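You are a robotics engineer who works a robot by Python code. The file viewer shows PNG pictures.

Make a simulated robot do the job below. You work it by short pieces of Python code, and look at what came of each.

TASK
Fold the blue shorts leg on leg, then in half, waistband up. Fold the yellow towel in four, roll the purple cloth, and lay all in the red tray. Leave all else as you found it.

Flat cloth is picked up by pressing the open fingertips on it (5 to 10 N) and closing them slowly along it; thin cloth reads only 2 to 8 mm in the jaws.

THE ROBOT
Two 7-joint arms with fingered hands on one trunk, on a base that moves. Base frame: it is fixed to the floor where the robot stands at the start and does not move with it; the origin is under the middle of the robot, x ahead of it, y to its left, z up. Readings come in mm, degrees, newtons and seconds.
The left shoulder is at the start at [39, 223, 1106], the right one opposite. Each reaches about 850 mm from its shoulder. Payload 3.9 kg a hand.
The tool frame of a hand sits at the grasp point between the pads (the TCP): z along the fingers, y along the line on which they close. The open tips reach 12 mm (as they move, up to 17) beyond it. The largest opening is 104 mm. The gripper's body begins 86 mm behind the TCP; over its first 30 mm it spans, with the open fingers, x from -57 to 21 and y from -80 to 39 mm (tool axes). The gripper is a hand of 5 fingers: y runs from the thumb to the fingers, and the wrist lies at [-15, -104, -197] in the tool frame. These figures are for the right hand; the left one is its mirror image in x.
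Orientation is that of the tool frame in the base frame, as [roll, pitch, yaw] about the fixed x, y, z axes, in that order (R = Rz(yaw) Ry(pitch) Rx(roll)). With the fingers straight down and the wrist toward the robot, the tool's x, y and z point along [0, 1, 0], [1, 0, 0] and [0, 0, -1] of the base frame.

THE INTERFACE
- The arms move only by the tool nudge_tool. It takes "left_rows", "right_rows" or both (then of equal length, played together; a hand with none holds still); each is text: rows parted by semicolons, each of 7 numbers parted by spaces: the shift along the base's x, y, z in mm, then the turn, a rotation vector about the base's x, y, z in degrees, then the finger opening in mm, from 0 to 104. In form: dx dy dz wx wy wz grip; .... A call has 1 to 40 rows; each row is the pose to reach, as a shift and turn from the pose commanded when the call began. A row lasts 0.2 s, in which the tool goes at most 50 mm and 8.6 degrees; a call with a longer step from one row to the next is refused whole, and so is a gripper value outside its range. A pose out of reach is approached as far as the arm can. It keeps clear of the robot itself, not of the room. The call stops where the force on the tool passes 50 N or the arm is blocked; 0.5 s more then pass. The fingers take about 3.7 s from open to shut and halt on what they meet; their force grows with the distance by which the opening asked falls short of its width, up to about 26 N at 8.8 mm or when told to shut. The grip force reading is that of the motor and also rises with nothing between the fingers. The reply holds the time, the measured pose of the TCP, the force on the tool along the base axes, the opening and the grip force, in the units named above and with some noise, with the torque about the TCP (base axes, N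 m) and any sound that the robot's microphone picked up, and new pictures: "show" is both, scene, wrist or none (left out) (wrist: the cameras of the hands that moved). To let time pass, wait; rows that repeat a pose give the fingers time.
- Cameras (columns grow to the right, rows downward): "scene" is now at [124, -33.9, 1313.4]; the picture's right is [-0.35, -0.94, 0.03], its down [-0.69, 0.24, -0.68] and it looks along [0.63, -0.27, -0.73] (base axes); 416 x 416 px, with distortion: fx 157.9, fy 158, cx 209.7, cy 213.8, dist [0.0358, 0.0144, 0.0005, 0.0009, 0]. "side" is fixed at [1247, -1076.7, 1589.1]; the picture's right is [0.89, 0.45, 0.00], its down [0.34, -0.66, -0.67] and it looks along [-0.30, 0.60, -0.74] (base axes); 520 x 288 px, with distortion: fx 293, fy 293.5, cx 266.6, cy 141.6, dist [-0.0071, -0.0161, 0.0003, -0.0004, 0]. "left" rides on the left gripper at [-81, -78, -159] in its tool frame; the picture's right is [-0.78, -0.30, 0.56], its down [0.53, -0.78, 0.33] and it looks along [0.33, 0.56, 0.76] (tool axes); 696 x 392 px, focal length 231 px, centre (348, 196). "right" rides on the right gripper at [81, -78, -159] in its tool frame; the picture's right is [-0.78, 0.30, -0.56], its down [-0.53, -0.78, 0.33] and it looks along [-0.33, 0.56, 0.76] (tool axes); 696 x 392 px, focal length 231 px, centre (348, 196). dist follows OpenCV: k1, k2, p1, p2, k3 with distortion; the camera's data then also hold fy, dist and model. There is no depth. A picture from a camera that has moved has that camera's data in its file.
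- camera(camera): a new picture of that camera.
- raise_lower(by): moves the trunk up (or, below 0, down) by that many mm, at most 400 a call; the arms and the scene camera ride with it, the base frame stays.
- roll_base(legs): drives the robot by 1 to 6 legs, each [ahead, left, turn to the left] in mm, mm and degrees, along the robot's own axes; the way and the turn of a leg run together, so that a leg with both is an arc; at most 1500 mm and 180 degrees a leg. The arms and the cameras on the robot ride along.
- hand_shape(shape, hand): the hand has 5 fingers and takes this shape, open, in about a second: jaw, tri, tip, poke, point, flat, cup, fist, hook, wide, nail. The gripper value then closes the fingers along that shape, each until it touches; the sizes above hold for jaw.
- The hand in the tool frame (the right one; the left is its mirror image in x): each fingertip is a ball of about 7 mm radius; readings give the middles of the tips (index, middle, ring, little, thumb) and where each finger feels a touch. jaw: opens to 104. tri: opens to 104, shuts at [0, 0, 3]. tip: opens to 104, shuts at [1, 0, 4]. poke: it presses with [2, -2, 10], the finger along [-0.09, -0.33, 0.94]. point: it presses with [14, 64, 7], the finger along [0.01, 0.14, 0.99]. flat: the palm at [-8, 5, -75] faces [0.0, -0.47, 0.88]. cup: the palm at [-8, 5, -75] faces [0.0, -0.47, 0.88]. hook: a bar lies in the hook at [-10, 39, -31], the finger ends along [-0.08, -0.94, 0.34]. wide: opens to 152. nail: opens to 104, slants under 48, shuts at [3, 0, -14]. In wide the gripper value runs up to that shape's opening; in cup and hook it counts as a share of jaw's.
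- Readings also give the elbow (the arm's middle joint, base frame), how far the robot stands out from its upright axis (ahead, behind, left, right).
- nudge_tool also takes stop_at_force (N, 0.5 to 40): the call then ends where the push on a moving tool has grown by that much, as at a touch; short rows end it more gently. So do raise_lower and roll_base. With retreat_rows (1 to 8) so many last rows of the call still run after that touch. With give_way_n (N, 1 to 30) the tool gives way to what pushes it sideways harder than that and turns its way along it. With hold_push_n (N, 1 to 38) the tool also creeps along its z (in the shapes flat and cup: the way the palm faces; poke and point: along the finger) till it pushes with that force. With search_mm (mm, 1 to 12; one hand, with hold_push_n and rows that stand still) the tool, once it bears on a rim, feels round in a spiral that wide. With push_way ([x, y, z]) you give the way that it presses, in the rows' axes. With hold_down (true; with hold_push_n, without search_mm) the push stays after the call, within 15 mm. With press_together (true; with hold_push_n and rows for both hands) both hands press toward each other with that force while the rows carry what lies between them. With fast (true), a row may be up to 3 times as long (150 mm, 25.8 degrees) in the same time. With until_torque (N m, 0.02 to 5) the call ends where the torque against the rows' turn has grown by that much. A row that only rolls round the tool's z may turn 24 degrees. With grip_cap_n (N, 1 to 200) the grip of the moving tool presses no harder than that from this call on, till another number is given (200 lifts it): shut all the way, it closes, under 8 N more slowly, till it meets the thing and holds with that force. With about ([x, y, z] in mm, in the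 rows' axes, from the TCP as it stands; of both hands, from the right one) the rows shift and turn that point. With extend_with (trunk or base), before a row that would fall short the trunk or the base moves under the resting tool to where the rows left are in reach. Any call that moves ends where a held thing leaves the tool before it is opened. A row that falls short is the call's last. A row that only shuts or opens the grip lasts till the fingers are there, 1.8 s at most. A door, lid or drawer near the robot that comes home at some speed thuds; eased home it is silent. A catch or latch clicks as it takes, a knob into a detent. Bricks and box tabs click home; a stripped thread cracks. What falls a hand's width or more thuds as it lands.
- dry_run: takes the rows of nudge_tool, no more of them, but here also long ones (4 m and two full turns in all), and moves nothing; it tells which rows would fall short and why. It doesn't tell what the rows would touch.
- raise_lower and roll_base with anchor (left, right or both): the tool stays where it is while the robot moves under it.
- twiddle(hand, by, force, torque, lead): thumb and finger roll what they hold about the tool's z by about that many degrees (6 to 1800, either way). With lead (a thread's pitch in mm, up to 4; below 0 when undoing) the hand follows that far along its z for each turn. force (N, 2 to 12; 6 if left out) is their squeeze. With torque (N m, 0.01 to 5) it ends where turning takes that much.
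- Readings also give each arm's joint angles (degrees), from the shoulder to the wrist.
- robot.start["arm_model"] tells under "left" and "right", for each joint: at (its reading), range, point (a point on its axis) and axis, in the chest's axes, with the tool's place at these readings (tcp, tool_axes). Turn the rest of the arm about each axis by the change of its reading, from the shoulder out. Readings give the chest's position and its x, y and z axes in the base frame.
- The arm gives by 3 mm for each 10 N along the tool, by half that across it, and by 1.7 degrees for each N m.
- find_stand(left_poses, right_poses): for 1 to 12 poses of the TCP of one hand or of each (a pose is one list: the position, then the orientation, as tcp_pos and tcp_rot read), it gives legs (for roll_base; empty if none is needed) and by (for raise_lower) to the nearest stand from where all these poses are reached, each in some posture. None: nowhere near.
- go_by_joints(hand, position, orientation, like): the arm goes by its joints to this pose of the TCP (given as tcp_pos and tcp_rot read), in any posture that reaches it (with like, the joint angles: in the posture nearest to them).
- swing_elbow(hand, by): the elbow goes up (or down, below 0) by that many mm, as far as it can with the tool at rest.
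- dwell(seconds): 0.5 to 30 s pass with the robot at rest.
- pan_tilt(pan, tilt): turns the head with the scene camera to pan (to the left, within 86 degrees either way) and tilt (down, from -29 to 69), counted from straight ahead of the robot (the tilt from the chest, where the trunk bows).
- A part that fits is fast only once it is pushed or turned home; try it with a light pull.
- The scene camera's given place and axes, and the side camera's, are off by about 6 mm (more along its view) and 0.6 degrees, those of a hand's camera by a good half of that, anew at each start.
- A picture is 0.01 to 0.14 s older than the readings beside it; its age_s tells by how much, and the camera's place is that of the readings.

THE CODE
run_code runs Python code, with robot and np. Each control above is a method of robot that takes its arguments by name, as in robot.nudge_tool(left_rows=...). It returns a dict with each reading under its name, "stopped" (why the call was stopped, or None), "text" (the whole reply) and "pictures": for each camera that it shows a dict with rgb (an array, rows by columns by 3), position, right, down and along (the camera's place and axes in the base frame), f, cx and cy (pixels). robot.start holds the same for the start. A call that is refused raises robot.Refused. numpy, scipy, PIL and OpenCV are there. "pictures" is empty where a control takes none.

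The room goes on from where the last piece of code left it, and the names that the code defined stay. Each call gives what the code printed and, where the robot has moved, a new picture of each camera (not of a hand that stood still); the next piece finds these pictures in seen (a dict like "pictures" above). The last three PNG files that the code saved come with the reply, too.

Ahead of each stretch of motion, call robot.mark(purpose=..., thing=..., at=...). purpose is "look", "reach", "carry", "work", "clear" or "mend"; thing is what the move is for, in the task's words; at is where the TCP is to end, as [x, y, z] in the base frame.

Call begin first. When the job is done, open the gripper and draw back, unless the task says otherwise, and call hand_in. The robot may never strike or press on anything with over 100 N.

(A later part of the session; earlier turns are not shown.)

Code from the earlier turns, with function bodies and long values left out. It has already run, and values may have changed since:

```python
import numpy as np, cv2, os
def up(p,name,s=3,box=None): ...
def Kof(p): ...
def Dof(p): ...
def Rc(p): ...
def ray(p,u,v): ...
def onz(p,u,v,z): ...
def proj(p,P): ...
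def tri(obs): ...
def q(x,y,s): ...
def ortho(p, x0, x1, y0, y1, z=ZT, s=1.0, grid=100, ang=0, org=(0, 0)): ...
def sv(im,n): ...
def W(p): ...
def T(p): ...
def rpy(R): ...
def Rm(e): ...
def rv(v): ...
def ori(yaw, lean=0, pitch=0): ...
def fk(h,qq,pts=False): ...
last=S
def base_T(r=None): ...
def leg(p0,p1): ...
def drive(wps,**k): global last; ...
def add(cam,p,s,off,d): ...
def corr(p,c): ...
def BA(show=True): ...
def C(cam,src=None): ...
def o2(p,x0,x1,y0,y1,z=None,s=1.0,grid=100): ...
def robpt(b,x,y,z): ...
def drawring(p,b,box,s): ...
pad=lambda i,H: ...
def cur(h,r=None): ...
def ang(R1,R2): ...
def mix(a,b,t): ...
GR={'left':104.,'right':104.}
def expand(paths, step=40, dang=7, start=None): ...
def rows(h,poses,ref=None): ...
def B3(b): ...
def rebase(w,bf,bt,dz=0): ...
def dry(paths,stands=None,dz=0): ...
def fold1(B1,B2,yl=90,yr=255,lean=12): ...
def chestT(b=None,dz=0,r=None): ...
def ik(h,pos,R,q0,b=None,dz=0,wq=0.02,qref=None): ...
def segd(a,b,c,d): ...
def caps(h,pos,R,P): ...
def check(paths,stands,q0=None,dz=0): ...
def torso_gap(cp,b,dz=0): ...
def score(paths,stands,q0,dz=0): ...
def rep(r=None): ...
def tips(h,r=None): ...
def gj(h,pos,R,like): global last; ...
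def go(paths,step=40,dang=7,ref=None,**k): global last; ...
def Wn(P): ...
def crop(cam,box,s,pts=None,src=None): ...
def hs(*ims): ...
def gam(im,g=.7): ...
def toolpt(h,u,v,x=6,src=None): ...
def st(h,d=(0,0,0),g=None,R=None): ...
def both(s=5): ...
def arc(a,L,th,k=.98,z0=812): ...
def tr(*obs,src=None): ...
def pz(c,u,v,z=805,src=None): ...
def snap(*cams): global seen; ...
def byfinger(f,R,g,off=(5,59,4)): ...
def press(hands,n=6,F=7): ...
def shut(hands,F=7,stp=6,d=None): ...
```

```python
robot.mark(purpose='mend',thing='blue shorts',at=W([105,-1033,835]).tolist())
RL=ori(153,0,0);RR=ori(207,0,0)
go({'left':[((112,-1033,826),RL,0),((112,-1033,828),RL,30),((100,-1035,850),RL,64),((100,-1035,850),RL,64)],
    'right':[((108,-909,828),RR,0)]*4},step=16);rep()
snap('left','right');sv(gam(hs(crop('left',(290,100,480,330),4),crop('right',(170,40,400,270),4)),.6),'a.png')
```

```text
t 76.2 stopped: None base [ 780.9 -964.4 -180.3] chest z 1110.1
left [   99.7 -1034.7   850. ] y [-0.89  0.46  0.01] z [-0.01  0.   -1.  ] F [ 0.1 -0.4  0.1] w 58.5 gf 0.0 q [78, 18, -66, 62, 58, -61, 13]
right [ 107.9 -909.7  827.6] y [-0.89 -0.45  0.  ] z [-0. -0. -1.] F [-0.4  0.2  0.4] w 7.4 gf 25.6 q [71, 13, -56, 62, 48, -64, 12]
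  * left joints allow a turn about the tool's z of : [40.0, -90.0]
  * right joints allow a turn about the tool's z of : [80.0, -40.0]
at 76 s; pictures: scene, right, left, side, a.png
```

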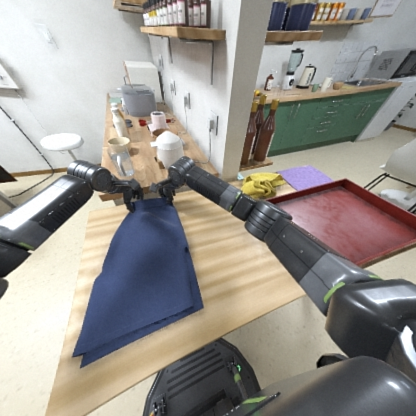

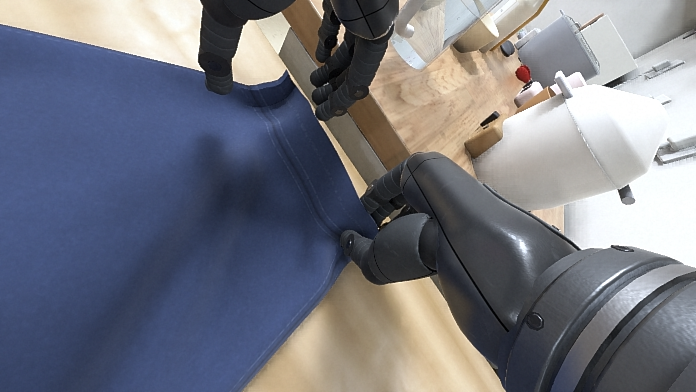

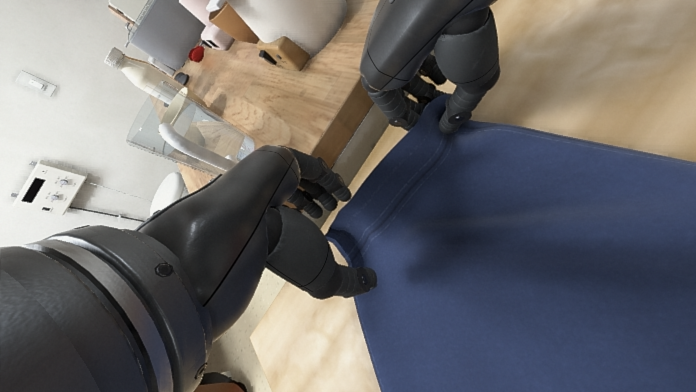

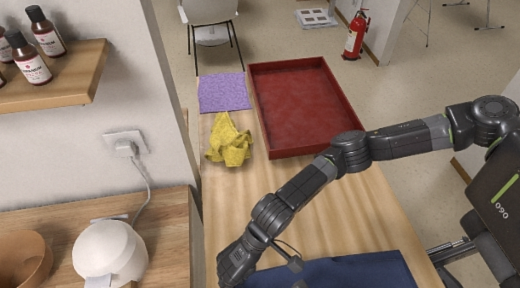

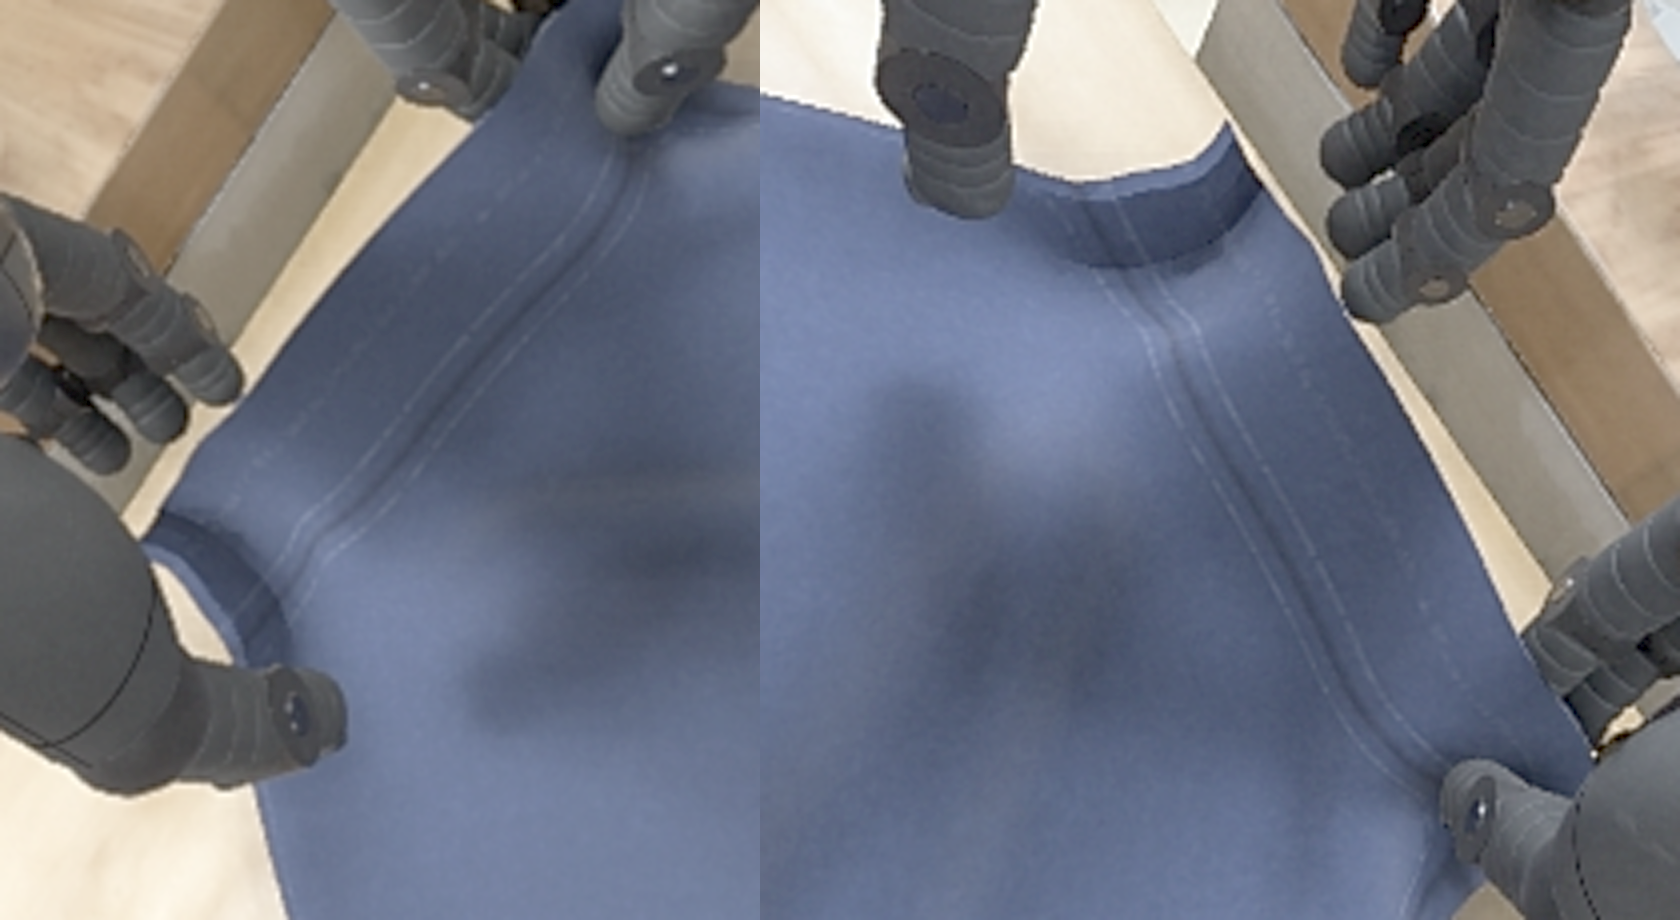

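```python
RL=ori(155,0,4)
go({'left':[((92,-1034,850),RL,78),((92,-1034,826),RL,78)]},step=12)
press(['left'],6,9);rep();print(tips('left'))
```

```text
t 79.3 stopped: None base [ 780.9 -964.4 -180.3] chest z 1110.2
left [   91.7 -1034.1   814.1] y [-0.91  0.42 -0.06] z [ 0.05 -0.03 -1.  ] F [ 0.6 -1.6  8.9] w 78.4 gf 0.1 q [77, 13, -66, 52, 57, -60, 11]
right [ 108.3 -909.8  827.7] y [-0.89 -0.45  0.  ] z [-0. -0. -1.] F [-0.4 -0.1  0.3] w 7.4 gf 25.6 q [71, 13, -56, 61, 48, -64, 12]
  * left_mean force : [0.69, -0.61, 4.11]
  * left_touch : [[-10.5, 50.4, 10.9], [7.8, 45.3, 12.2], None, None, None]
  * right_mean force : [-0.36, -0.26, 0.23]
  * left joints allow a turn about the tool's z of : [30.0, -70.0]
[[   52.6 -1009.6   808.1]
 [   46.  -1025.5   808.3]
 [   38.5 -1038.7   810.6]
 [   29.2 -1052.4   825.6]
 [  134.5 -1053.2   812.9]]
at 79 s; pictures: scene, left, side
```

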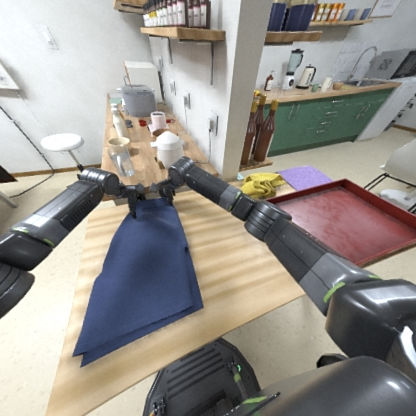

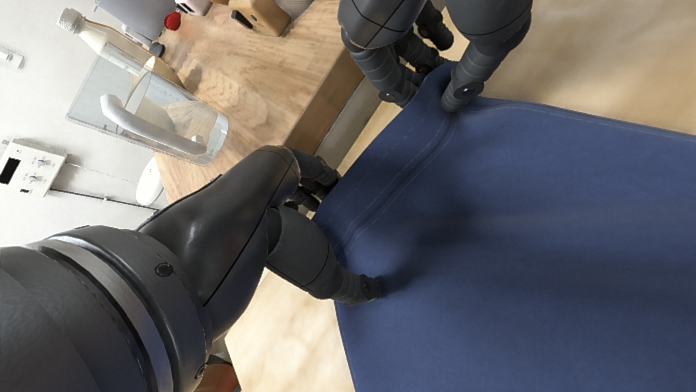

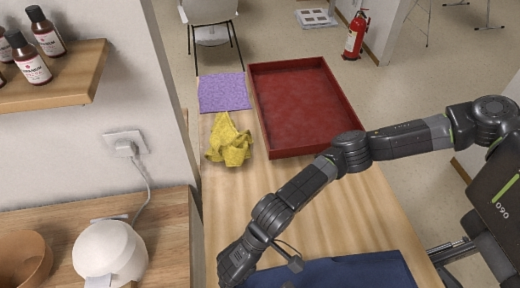

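```python
shut(['left'],9,7,d={'left':(28,-9,0)});rep();print(tips('left'))
go({'left':[((126,-1042,880),ori(154,0,-8),0)],'right':[((116,-909,886),ori(207,0,-8),0)]},step=16);rep()
print(last['left_fingertips'])
snap('left','right','scene');sv(gam(hs(crop('left',(290,100,480,330),4),crop('right',(170,40,400,270),4)),.6),'a.png')
sv(gam(o2(C('scene'),30,630,-1230,-850,z=808,s=1.4,grid=50),.6),'b.png')
```

```text
t 82.7 stopped: None base [ 780.9 -964.4 -180.3] chest z 1110.2
left [  119.1 -1041.6   813. ] y [-0.91  0.42 -0.06] z [ 0.05 -0.02 -1.  ] F [-2.   0.8 10.6] w 13.3 gf 25.6 q [74, 19, -66, 63, 55, -62, 17]
right [ 108.3 -909.6  827.7] y [-0.89 -0.45  0.  ] z [-0. -0. -1.] F [ 0.3 -0.7  0. ] w 7.4 gf 25.8 q [71, 13, -56, 61, 48, -64, 12]
  * left_mean force : [-2.54, -0.9, 9.85]
  * left_touch : [[-9.3, 17.1, 12.2], None, None, None, None]
  * right_mean force : [0.66, -0.47, 0.09]
  * left joints allow a turn about the tool's z of : [50.0, -90.0]
[[  106.9 -1029.1   808.4]
 [  100.6 -1045.5   809.3]
 [   97.8 -1061.5   811.3]
 [   88.4 -1074.8   824.2]
 [  118.8 -1040.    814.9]]
t 84.2 stopped: None base [ 781.  -964.3 -180.3] chest z 1110.9
left [  129.  -1044.3   873.1] y [-0.89  0.44  0.12] z [-0.11  0.05 -0.99] F [0.1 0.5 0. ] w 8.1 gf 25.9 q [74, 26, -63, 80, 51, -61, 23]
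right [ 115.4 -908.8  886.5] y [-0.88 -0.45  0.14] z [-0.12 -0.07 -0.99] F [ 0.4 -0.8 -0.7] w 7.4 gf 26.0 q [71, 19, -55, 75, 47, -64, 18]
  * left joints allow a turn about the tool's z of : [70.0, -120.0]
  * right joints allow a turn about the tool's z of : [110.0, -60.0]
[[-8.6, 16.3, 5.9], [10.4, 12.1, 3.5], [27.0, 7.1, 0.4], [41.9, 9.0, -12.1], [-4.5, 1.0, -0.8]]
at 84 s; pictures: scene, right, left, side, a.png, b.png
```

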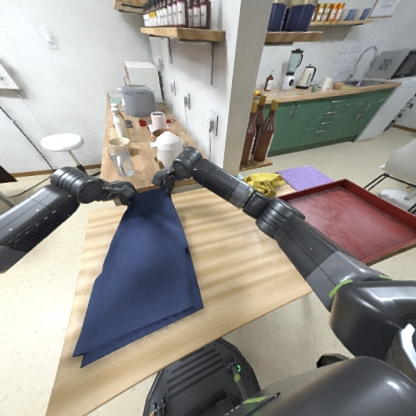

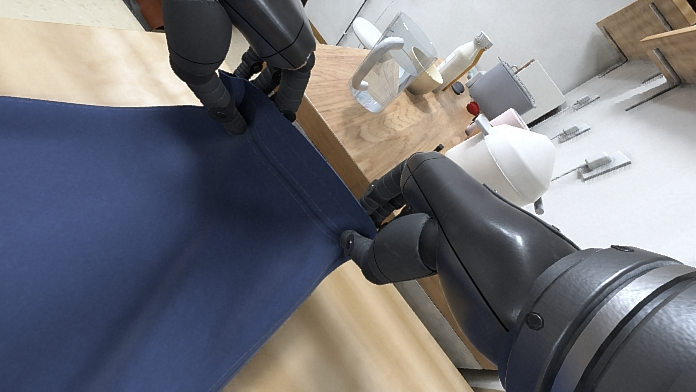

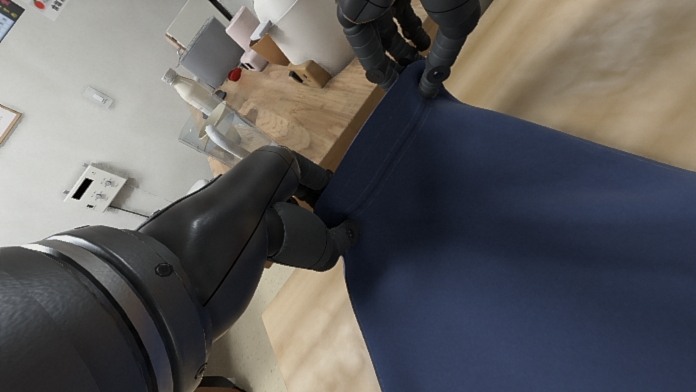

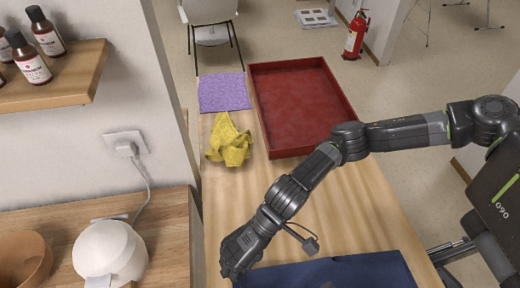

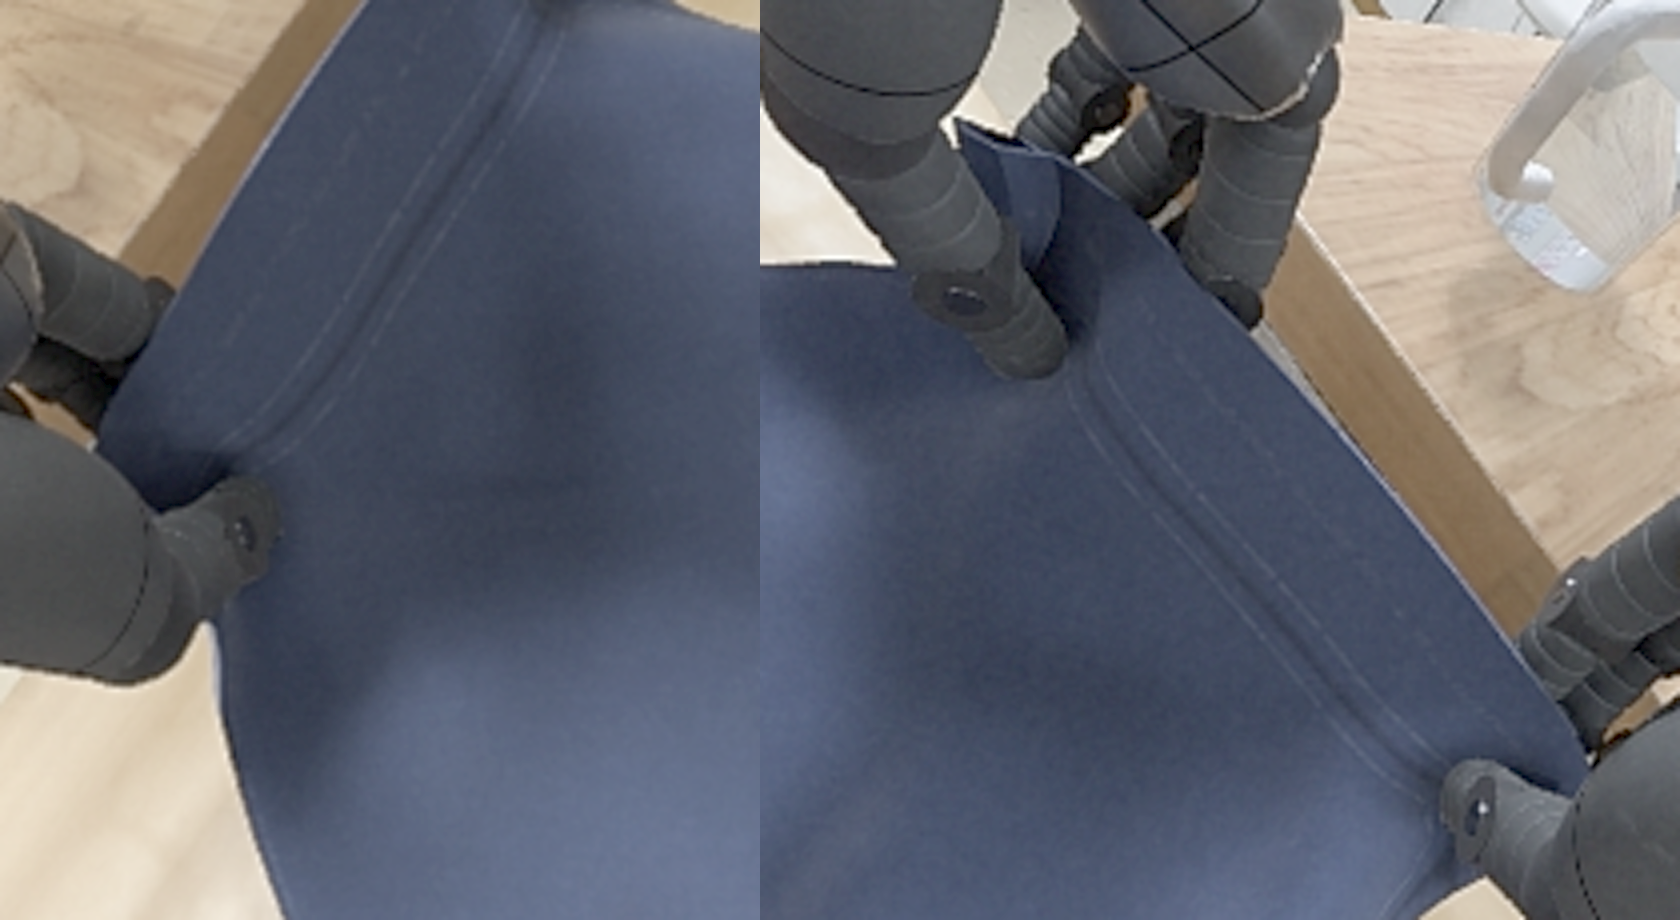

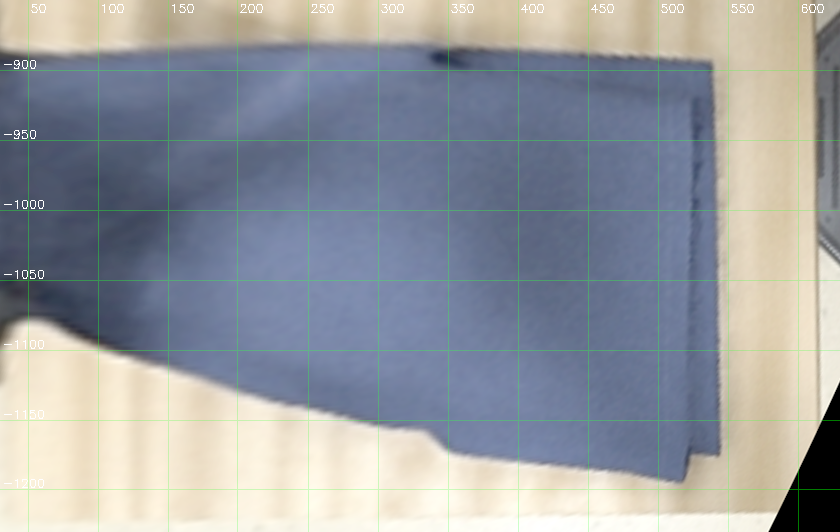

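```python
RL0=cur('left')[1];RR0=cur('right')[1]
def pair(a,z,phi,db=0,dl=(0,-14)):
    M=rv([0,phi,0]);return ((a+dl[0],-1043+db,z+dl[1]),M@RL0,0),((a,-909+db,z),M@RR0,0)
ws=[pair(190,1020,8,dl=(6,-12)),pair(280,1160,16,dl=(2,-13)),pair(325,1250,22),pair(335,1325,25)]
pp={'left':[w[0] for w in ws],'right':[w[1] for w in ws]}
o=check(pp,[base_T()]*4);d=dry(pp);print(d)
if 'every row' in d:
    robot.mark(purpose='carry',thing='blue shorts',at=W([335,-909,1325]).tolist())
    go(pp,step=[26,26,18,16]);rep()
```

```text
0  l e0 q[81, 33, -58, 103, 50, -76, 34] elb[461, -1352, 1045] r e0 q[77, 26, -51, 100, 46, -80, 29] elb[453, -612, 1025] gap 33
1  l e0 q[96, 34, -51, 117, 57, -92, 42] elb[458, -1359, 1118] r e0 q[92, 26, -44, 114, 52, -97, 38] elb[442, -611, 1101] gap 33
2  l e0 q[107, 31, -47, 117, 62, -99, 43] elb[460, -1347, 1177] r e0 q[104, 23, -40, 114, 57, -104, 40] elb[442, -625, 1166] gap 33
3  l e0 q[116, 28, -45, 108, 65, -102, 39] elb[466, -1329, 1224] r e0 q[113, 20, -39, 105, 58, -106, 35] elb[451, -641, 1218] gap 33
every row is in reach
t 89.8 stopped: None base [ 780.9 -964.4 -180.3] chest z 1112.7
left [  334.8 -1043.1  1310.4] y [-0.76  0.44  0.49] z [-0.52  0.05 -0.85] F [ 0.2 -0.5 -1.5] w 6.7 gf 26.4 q [116, 28, -45, 108, 65, -101, 39]
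right [ 334.6 -909.4 1324.5] y [-0.74 -0.45  0.5 ] z [-0.53 -0.07 -0.85] F [ 0.3 -0.1 -1. ] w 7.4 gf 25.7 q [117, 23, -44, 104, 62, -101, 38]
  * left joints allow a turn about the tool's z of : [130.0, -160.0]
  * right joints allow a turn about the tool's z of : [150.0, -120.0]
at 90 s; pictures: scene, right, left, side
```

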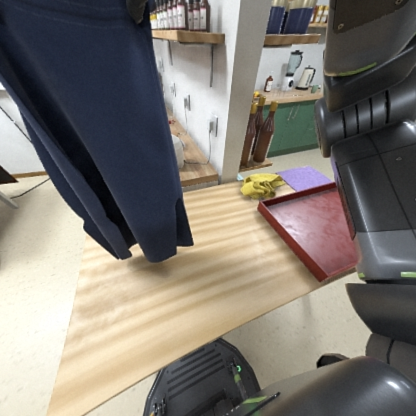

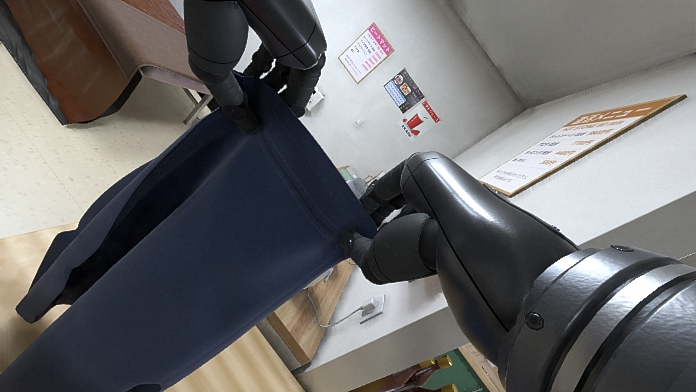

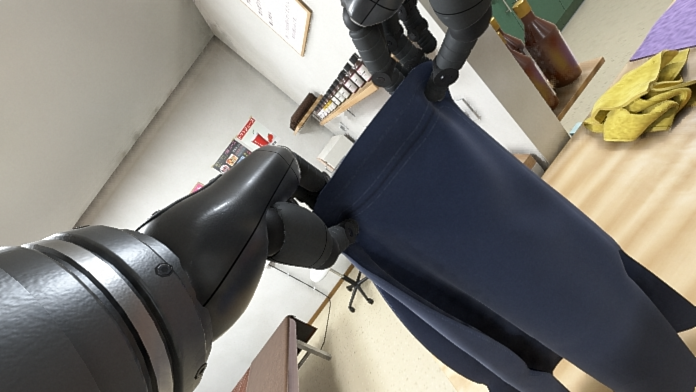

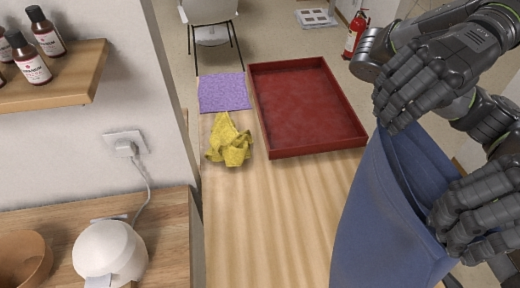

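```python
snap()
sv(gam(hs(crop('scene',(0,60,220,290),4),crop('right',(0,100,260,392),3)),.5),'a.png')
sv(gam(hs(crop('left',(330,180,696,392),3),crop('side',(310,90,520,288),3)),.55),'b.png')
```

```text
at 93 s; pictures: a.png, b.png
```

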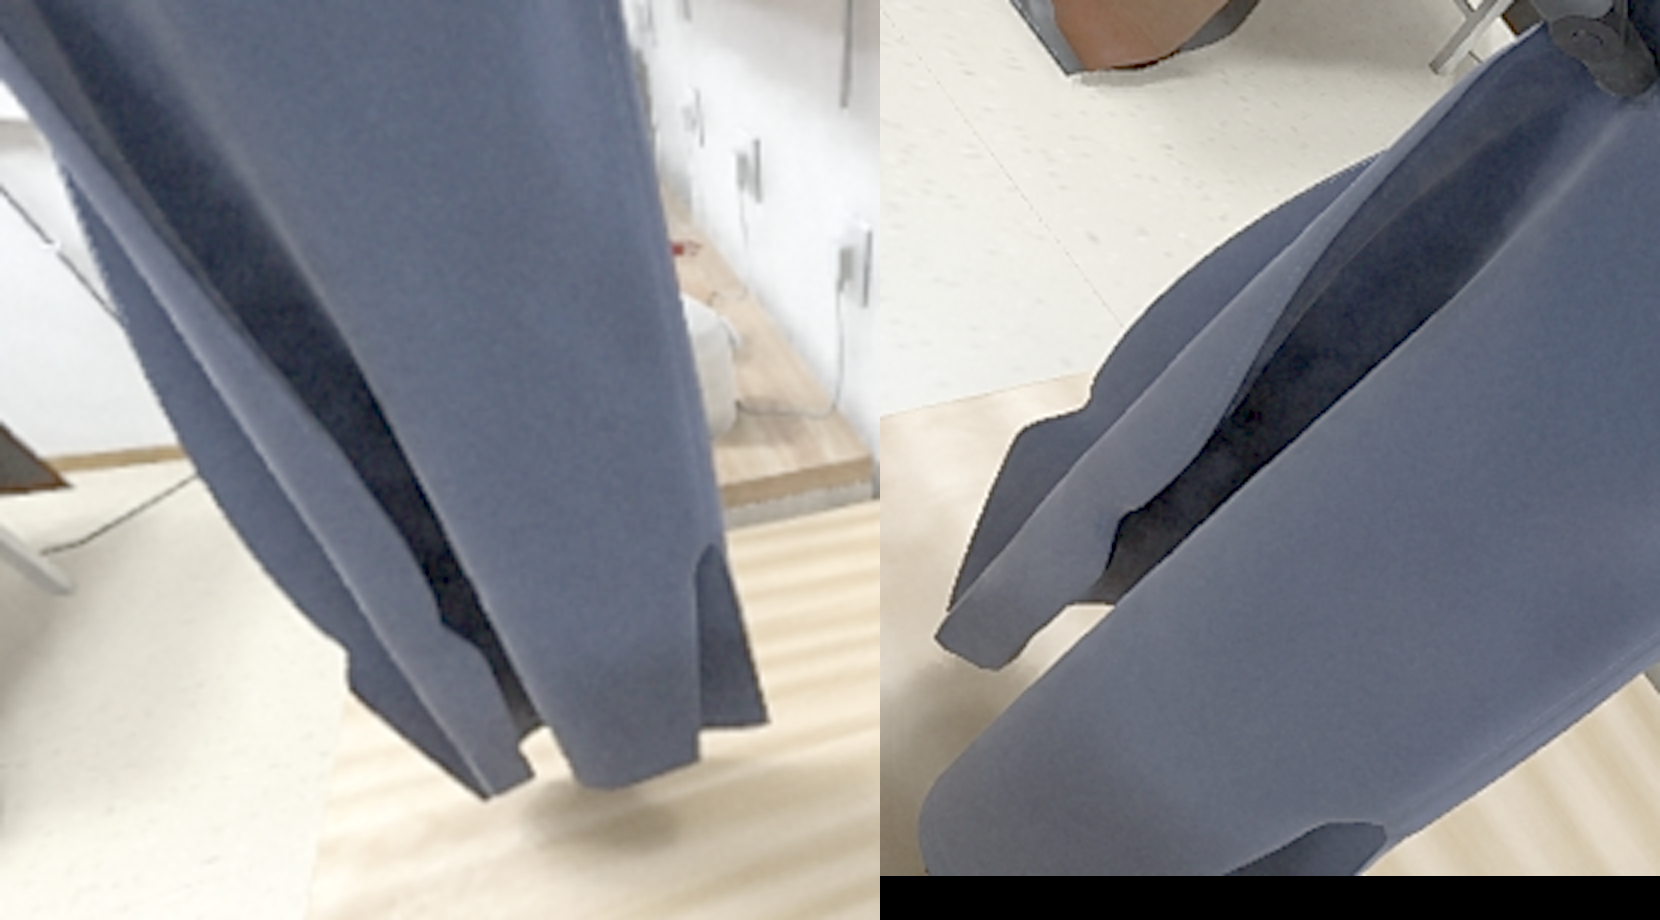

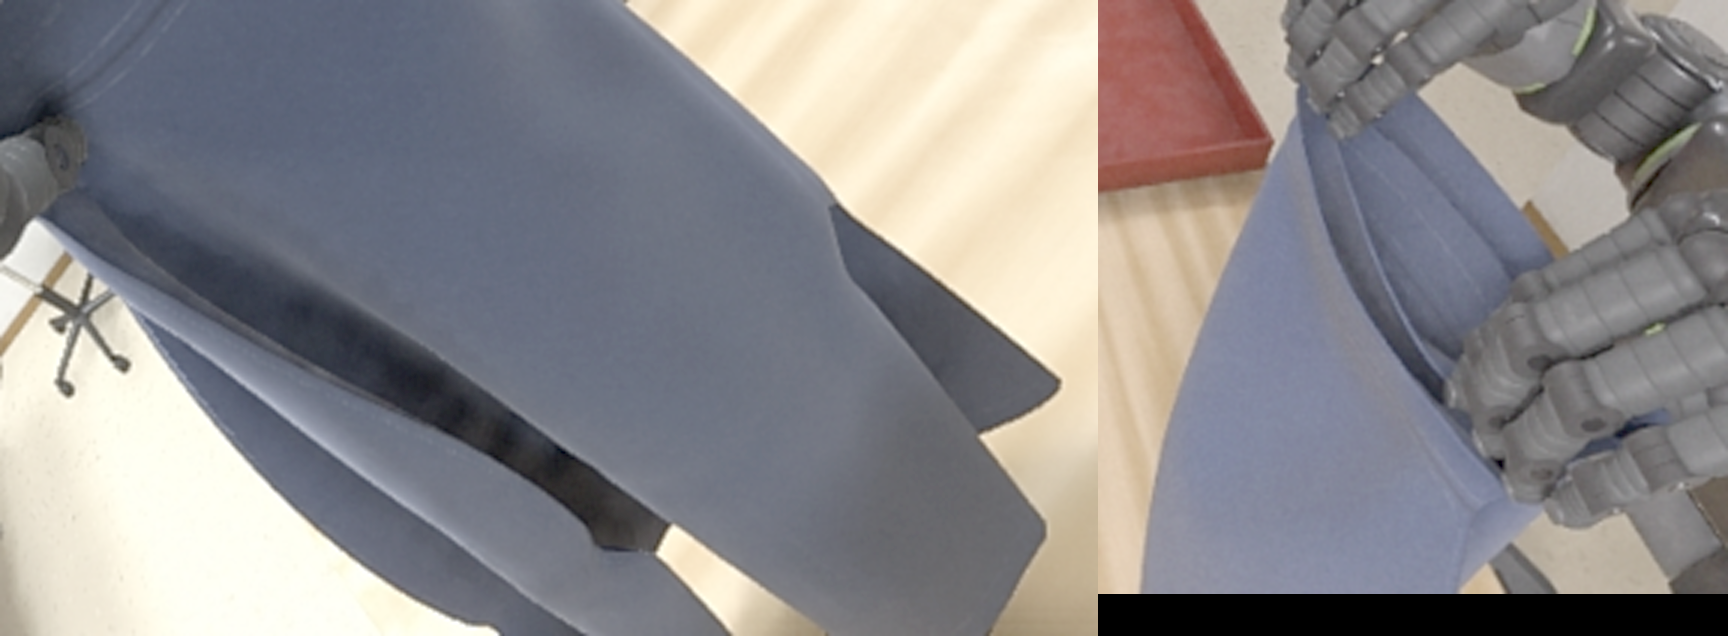

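```python
print(tr(('scene',122,259),('right',19,312)))
robot.mark(purpose='carry',thing='blue shorts',at=W([630,-86,1325]).tolist())
drive([[1030,-660,180],[1075,-141,180]]);rep()
```

```text
(array([  351.4, -1078.7,   871.8]), [0.9, 0.9])
[[-248.3, -305.0, 0.3], [-45.0, -519.0, 0.0]] None [1073.9 -140.2 -179.2]
t 98.5 stopped: None base [1073.9 -140.2 -179.2] chest z 1112.7
left [ 625.8 -229.3 1310.1] y [-0.77  0.42  0.49] z [-0.52  0.04 -0.85] F [ 0.1 -0.6 -1.2] w 6.7 gf 25.8 q [116, 28, -45, 108, 65, -101, 39]
right [ 623.8  -96.1 1324.3] y [-0.73 -0.46  0.5 ] z [-0.53 -0.07 -0.85] F [ 0.1  0.  -0.9] w 7.0 gf 25.9 q [117, 23, -44, 105, 62, -101, 38]
at 99 s; pictures: scene, right, left, side
```

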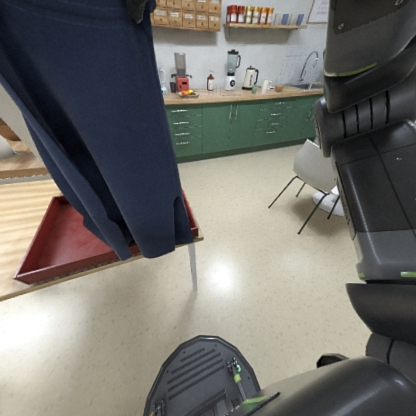

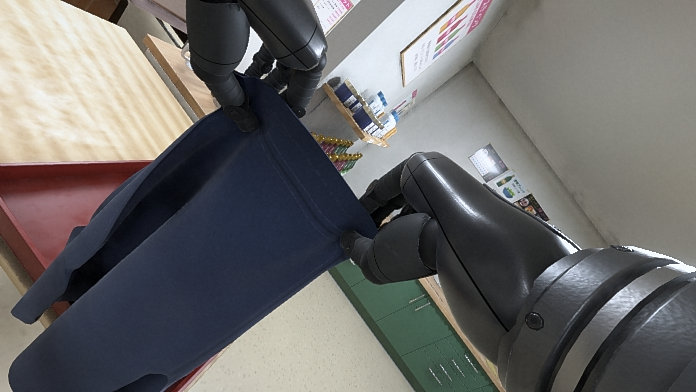

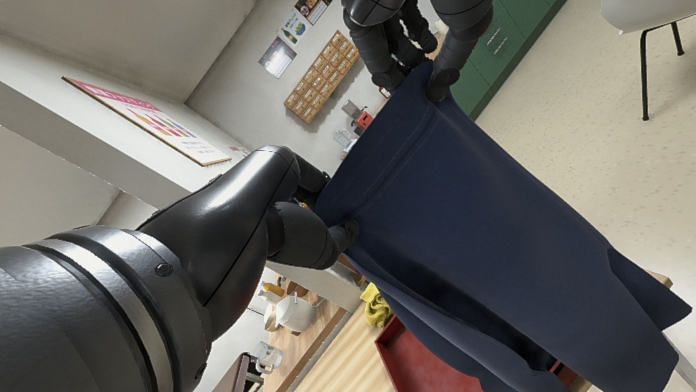

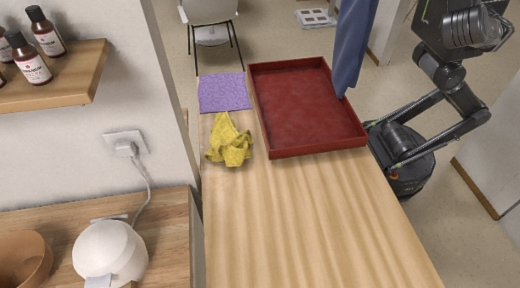

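```python
DB=-88+909
ws=[pair(690,1300,16,DB),pair(695,1200,10,DB),pair(690,1100,5,DB),pair(660,1010,0,DB),pair(590,985,0,DB)]
pp={'left':[w[0] for w in ws],'right':[w[1] for w in ws]}
o=check(pp,[base_T()]*5);d=dry(pp);print(d)
if 'every row' in d:
    robot.mark(purpose='carry',thing='blue shorts',at=W([590,-88,985]).tolist())
    go(pp,step=[16,20,25,25,20]);rep()
```

```text
0  l e0 q[118, 27, -42, 113, 76, -110, 49] elb[768, -508, 1235] r e0 q[119, 24, -41, 111, 74, -112, 49] elb[754, 194, 1244] gap 33
1  l e0 q[106, 31, -44, 126, 76, -108, 57] elb[758, -529, 1175] r e0 q[107, 27, -43, 124, 74, -110, 58] elb[740, 213, 1183] gap 33
2  l e0 q[93, 35, -50, 135, 69, -102, 60] elb[763, -549, 1109] r e0 q[94, 32, -48, 134, 68, -105, 62] elb[741, 234, 1114] gap 33
3  l e0 q[81, 39, -57, 133, 58, -92, 56] elb[781, -565, 1050] r e0 q[81, 36, -55, 133, 57, -95, 57] elb[760, 254, 1052] gap 34
4  l e0 q[78, 38, -60, 120, 54, -83, 46] elb[779, -559, 1036] r e0 q[78, 36, -58, 121, 53, -86, 47] elb[762, 253, 1038] gap 34
every row is in reach
t 106.3 stopped: None base [1073.9 -139.9 -179.2] chest z 1112.1
left [ 590.9 -219.8  970.7] y [-0.89  0.44  0.12] z [-0.11  0.05 -0.99] F [ 0.4 -0.5 -1.7] w 5.5 gf 26.0 q [85, 41, -69, 121, 57, -78, 50]
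right [590.5 -85.9 984.8] y [-0.88 -0.45  0.14] z [-0.13 -0.07 -0.99] F [ 0.4 -0.3 -0.9] w 7.0 gf 25.7 q [89, 40, -71, 121, 57, -78, 54]
  * left joints allow a turn about the tool's z of : [210.0, -150.0]
  * right joints allow a turn about the tool's z of : [150.0, -210.0]
at 106 s; pictures: scene, right, left, side
```

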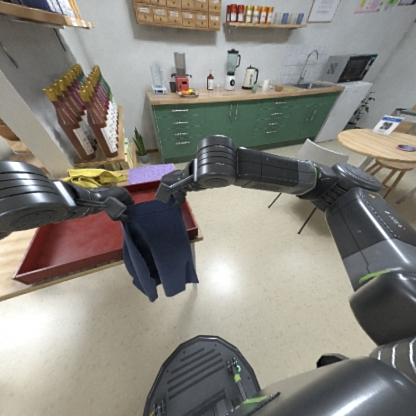

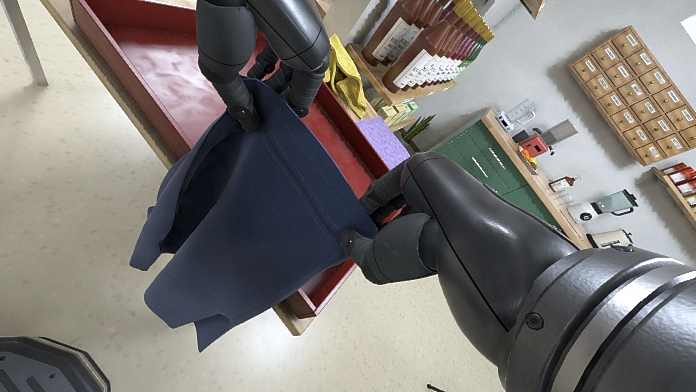

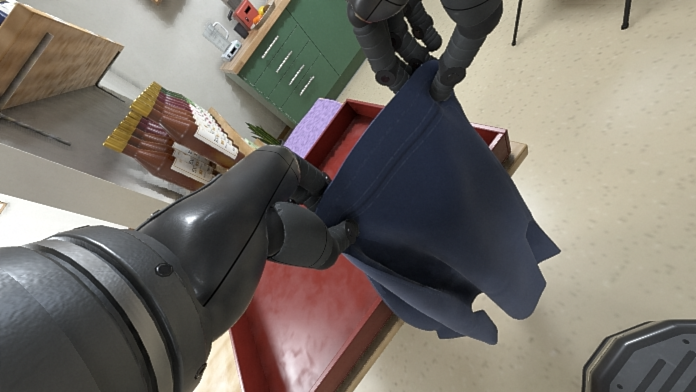

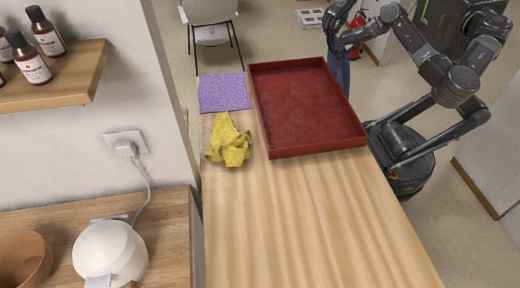

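```python
ws=[pair(545,935,-3,DB,dl=(6,-10)),pair(470,915,-6,DB,dl=(12,-4)),pair(420,910,-7,DB,dl=(13,-2))]
pp={'left':[w[0] for w in ws],'right':[w[1] for w in ws]}
d=dry(pp);print(d)
if 'every row' in d:
    robot.mark(purpose='work',thing='blue shorts',at=W([420,-88,910]).tolist())
    go(pp,step=16);rep()
```

```text
every row is in reach
t 111.5 stopped: None base [1073.9 -139.9 -179.2] chest z 1113.2
left [ 433.1 -222.2  908.2] y [-0.9   0.43  0.02] z [ 0.01  0.05 -1.  ] F [ 2.  -0.3 -0.6] w 5.5 gf 26.4 q [84, 26, -71, 76, 64, -64, 23]
right [420.3 -88.3 910.6] y [-0.89 -0.45  0.03] z [-0.01 -0.06 -1.  ] F [ 0.5 -0.2 -0.4] w 7.0 gf 26.4 q [86, 24, -74, 73, 66, -61, 25]
  * left joints allow a turn about the tool's z of : [60.0, -110.0]
  * right joints allow a turn about the tool's z of : [100.0, -60.0]
at 112 s; pictures: scene, right, left, side
```

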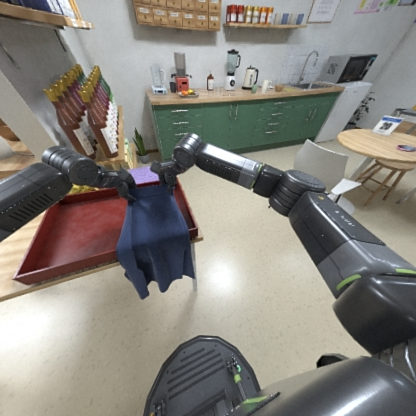

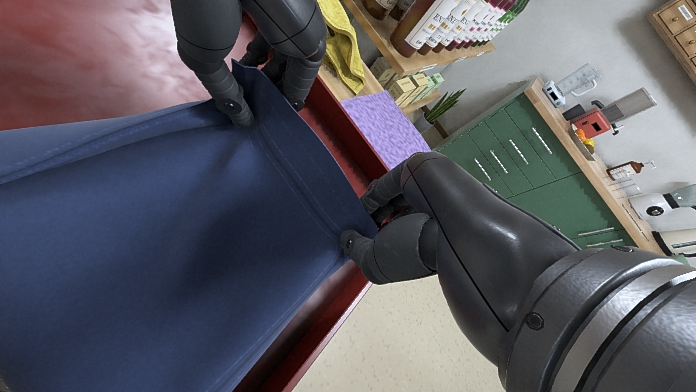

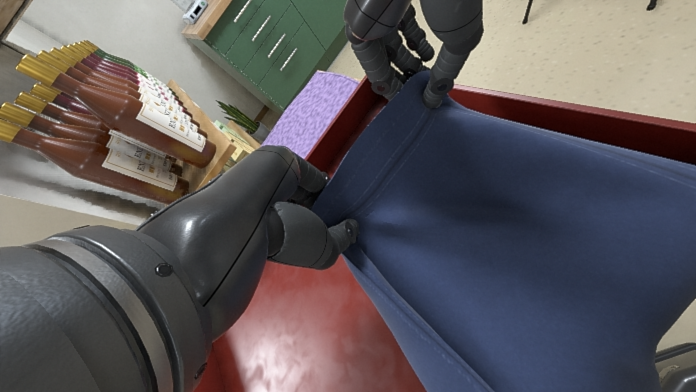

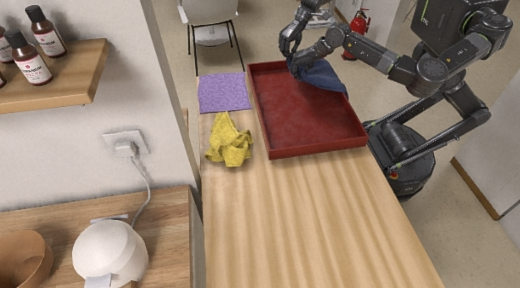

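```python
sv(gam(hs(crop('scene',(95,170,215,310),6),crop('right',(0,40,300,260),3)),.55),'a.png')
```

```text
at 112 s; pictures: a.png
```

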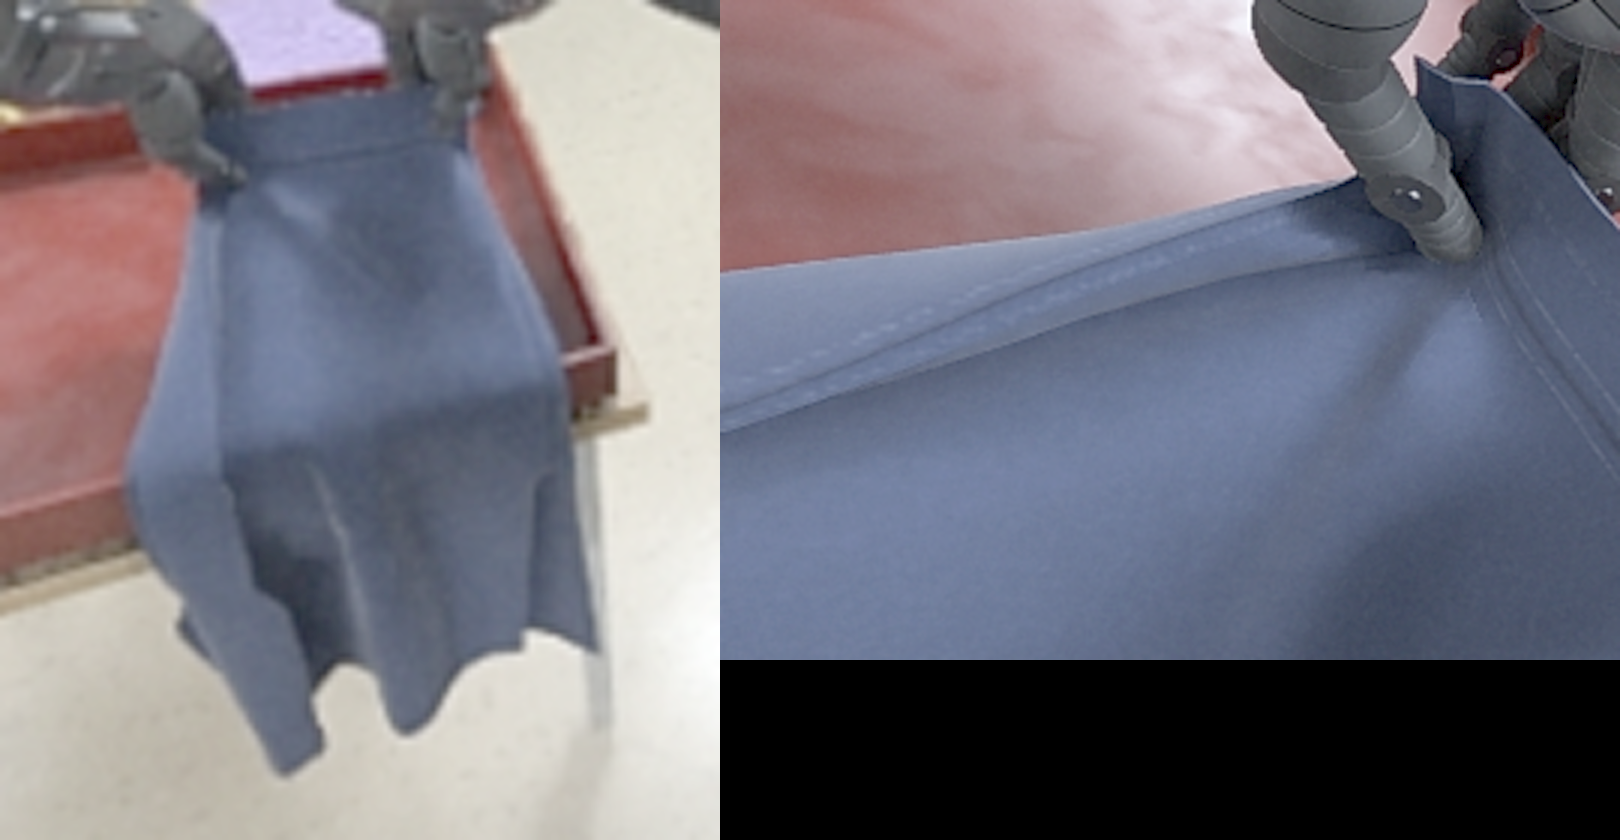

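```python
robot.mark(purpose='work',thing='blue shorts',at=W([362,-88,836]).tolist())
b=base_T();drive([[b[0]-50,b[1],b[2]]])
ws=[pair(362,838,-7,DB,dl=(13,-2))]
pp={'left':[w[0] for w in ws],'right':[w[1] for w in ws]}
go(pp,step=14);rep()
robot.mark(purpose='mend',thing='blue shorts',at=W([450,-300,900]).tolist())
p,R=cur('left')
pl=[(p,R,30),(p+[-6,0,25],R,60),(p+[10,-25,75],ori(140),80),((440,-290,935),ori(115),104)]
go({'left':pl},step=20);rep()
snap('scene','right','left','side')
sv(gam(hs(crop('scene',(70,170,215,310),5),o2(C('side'),250,700,-420,0,z=830,s=1.7,grid=50)),.55),'a.png')
```

```text
[[50.0, -0.7, 0.0]] None [1023.6 -144.1 -179.3]
t 114.8 stopped: None base [1023.7 -144.1 -179.3] chest z 1113.2
left [ 374.8 -221.7  835.1] y [-0.9   0.43  0.01] z [ 0.01  0.05 -1.  ] F [ 2.1 -0.5 -0.1] w 5.5 gf 26.2 q [77, 24, -72, 71, 61, -57, 21]
right [362.4 -87.7 837.3] y [-0.89 -0.45  0.03] z [-0.   -0.07 -1.  ] F [ 0.5 -0.2  0. ] w 7.0 gf 26.4 q [79, 22, -75, 68, 62, -54, 22]
  * left joints allow a turn about the tool's z of : [60.0, -100.0]
  * right joints allow a turn about the tool's z of : [100.0, -50.0]
t 118.0 stopped: None base [1023.6 -144.  -179.3] chest z 1113.2
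left [ 440.5 -290.7  936. ] y [-0.42  0.91  0.  ] z [-0.01 -0.   -1.  ] F [ 0.3 -0.2 -0.1] w 104.0 gf 0.0 q [82, 36, -63, 78, 92, -73, -29]
right [362.5 -88.1 837.4] y [-0.89 -0.45  0.03] z [-0.   -0.07 -1.  ] F [ 0.7 -0.2 -0.1] w 7.0 gf 25.7 q [79, 22, -75, 68, 62, -54, 22]
  * left joints allow a turn about the tool's z of : [70.0, -190.0]
at 118 s; pictures: scene, right, left, side, a.png
```

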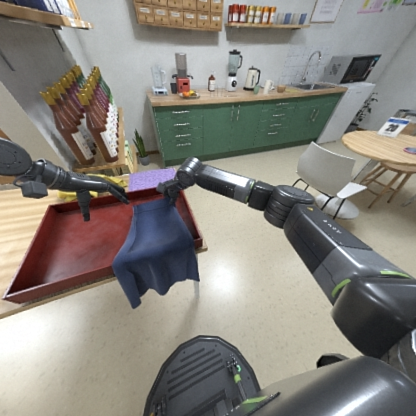

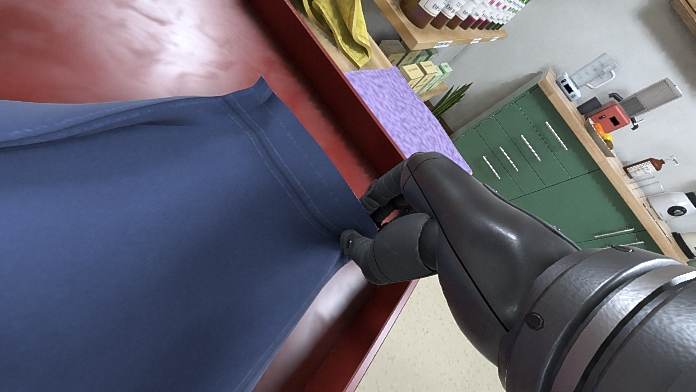

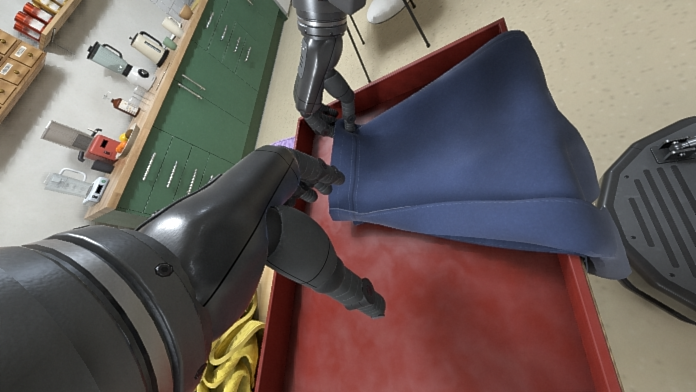

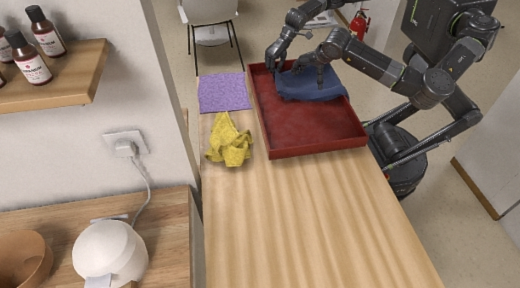

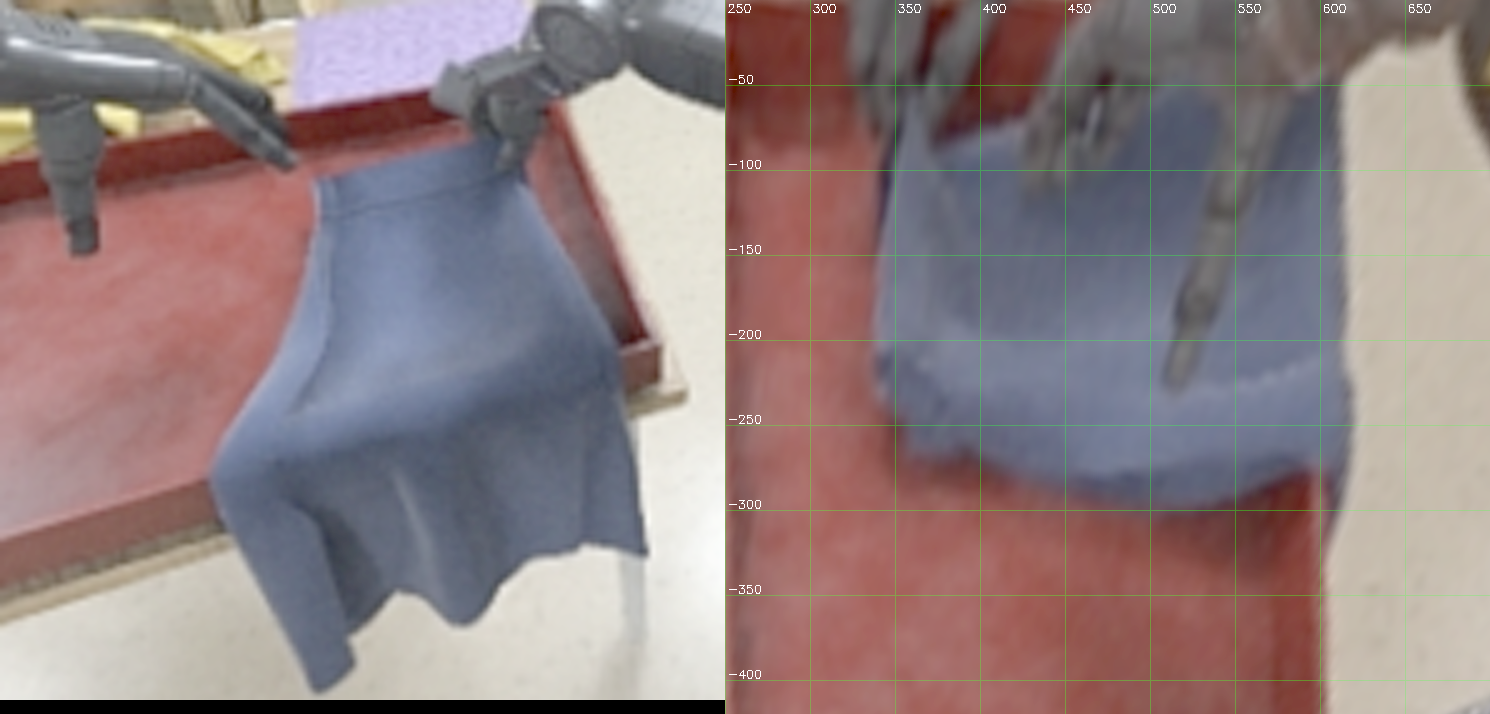

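```python
sv(gam(crop('left',(310,110,650,310),5),.55),'a.png')
```

```text
at 118 s; pictures: a.png
```

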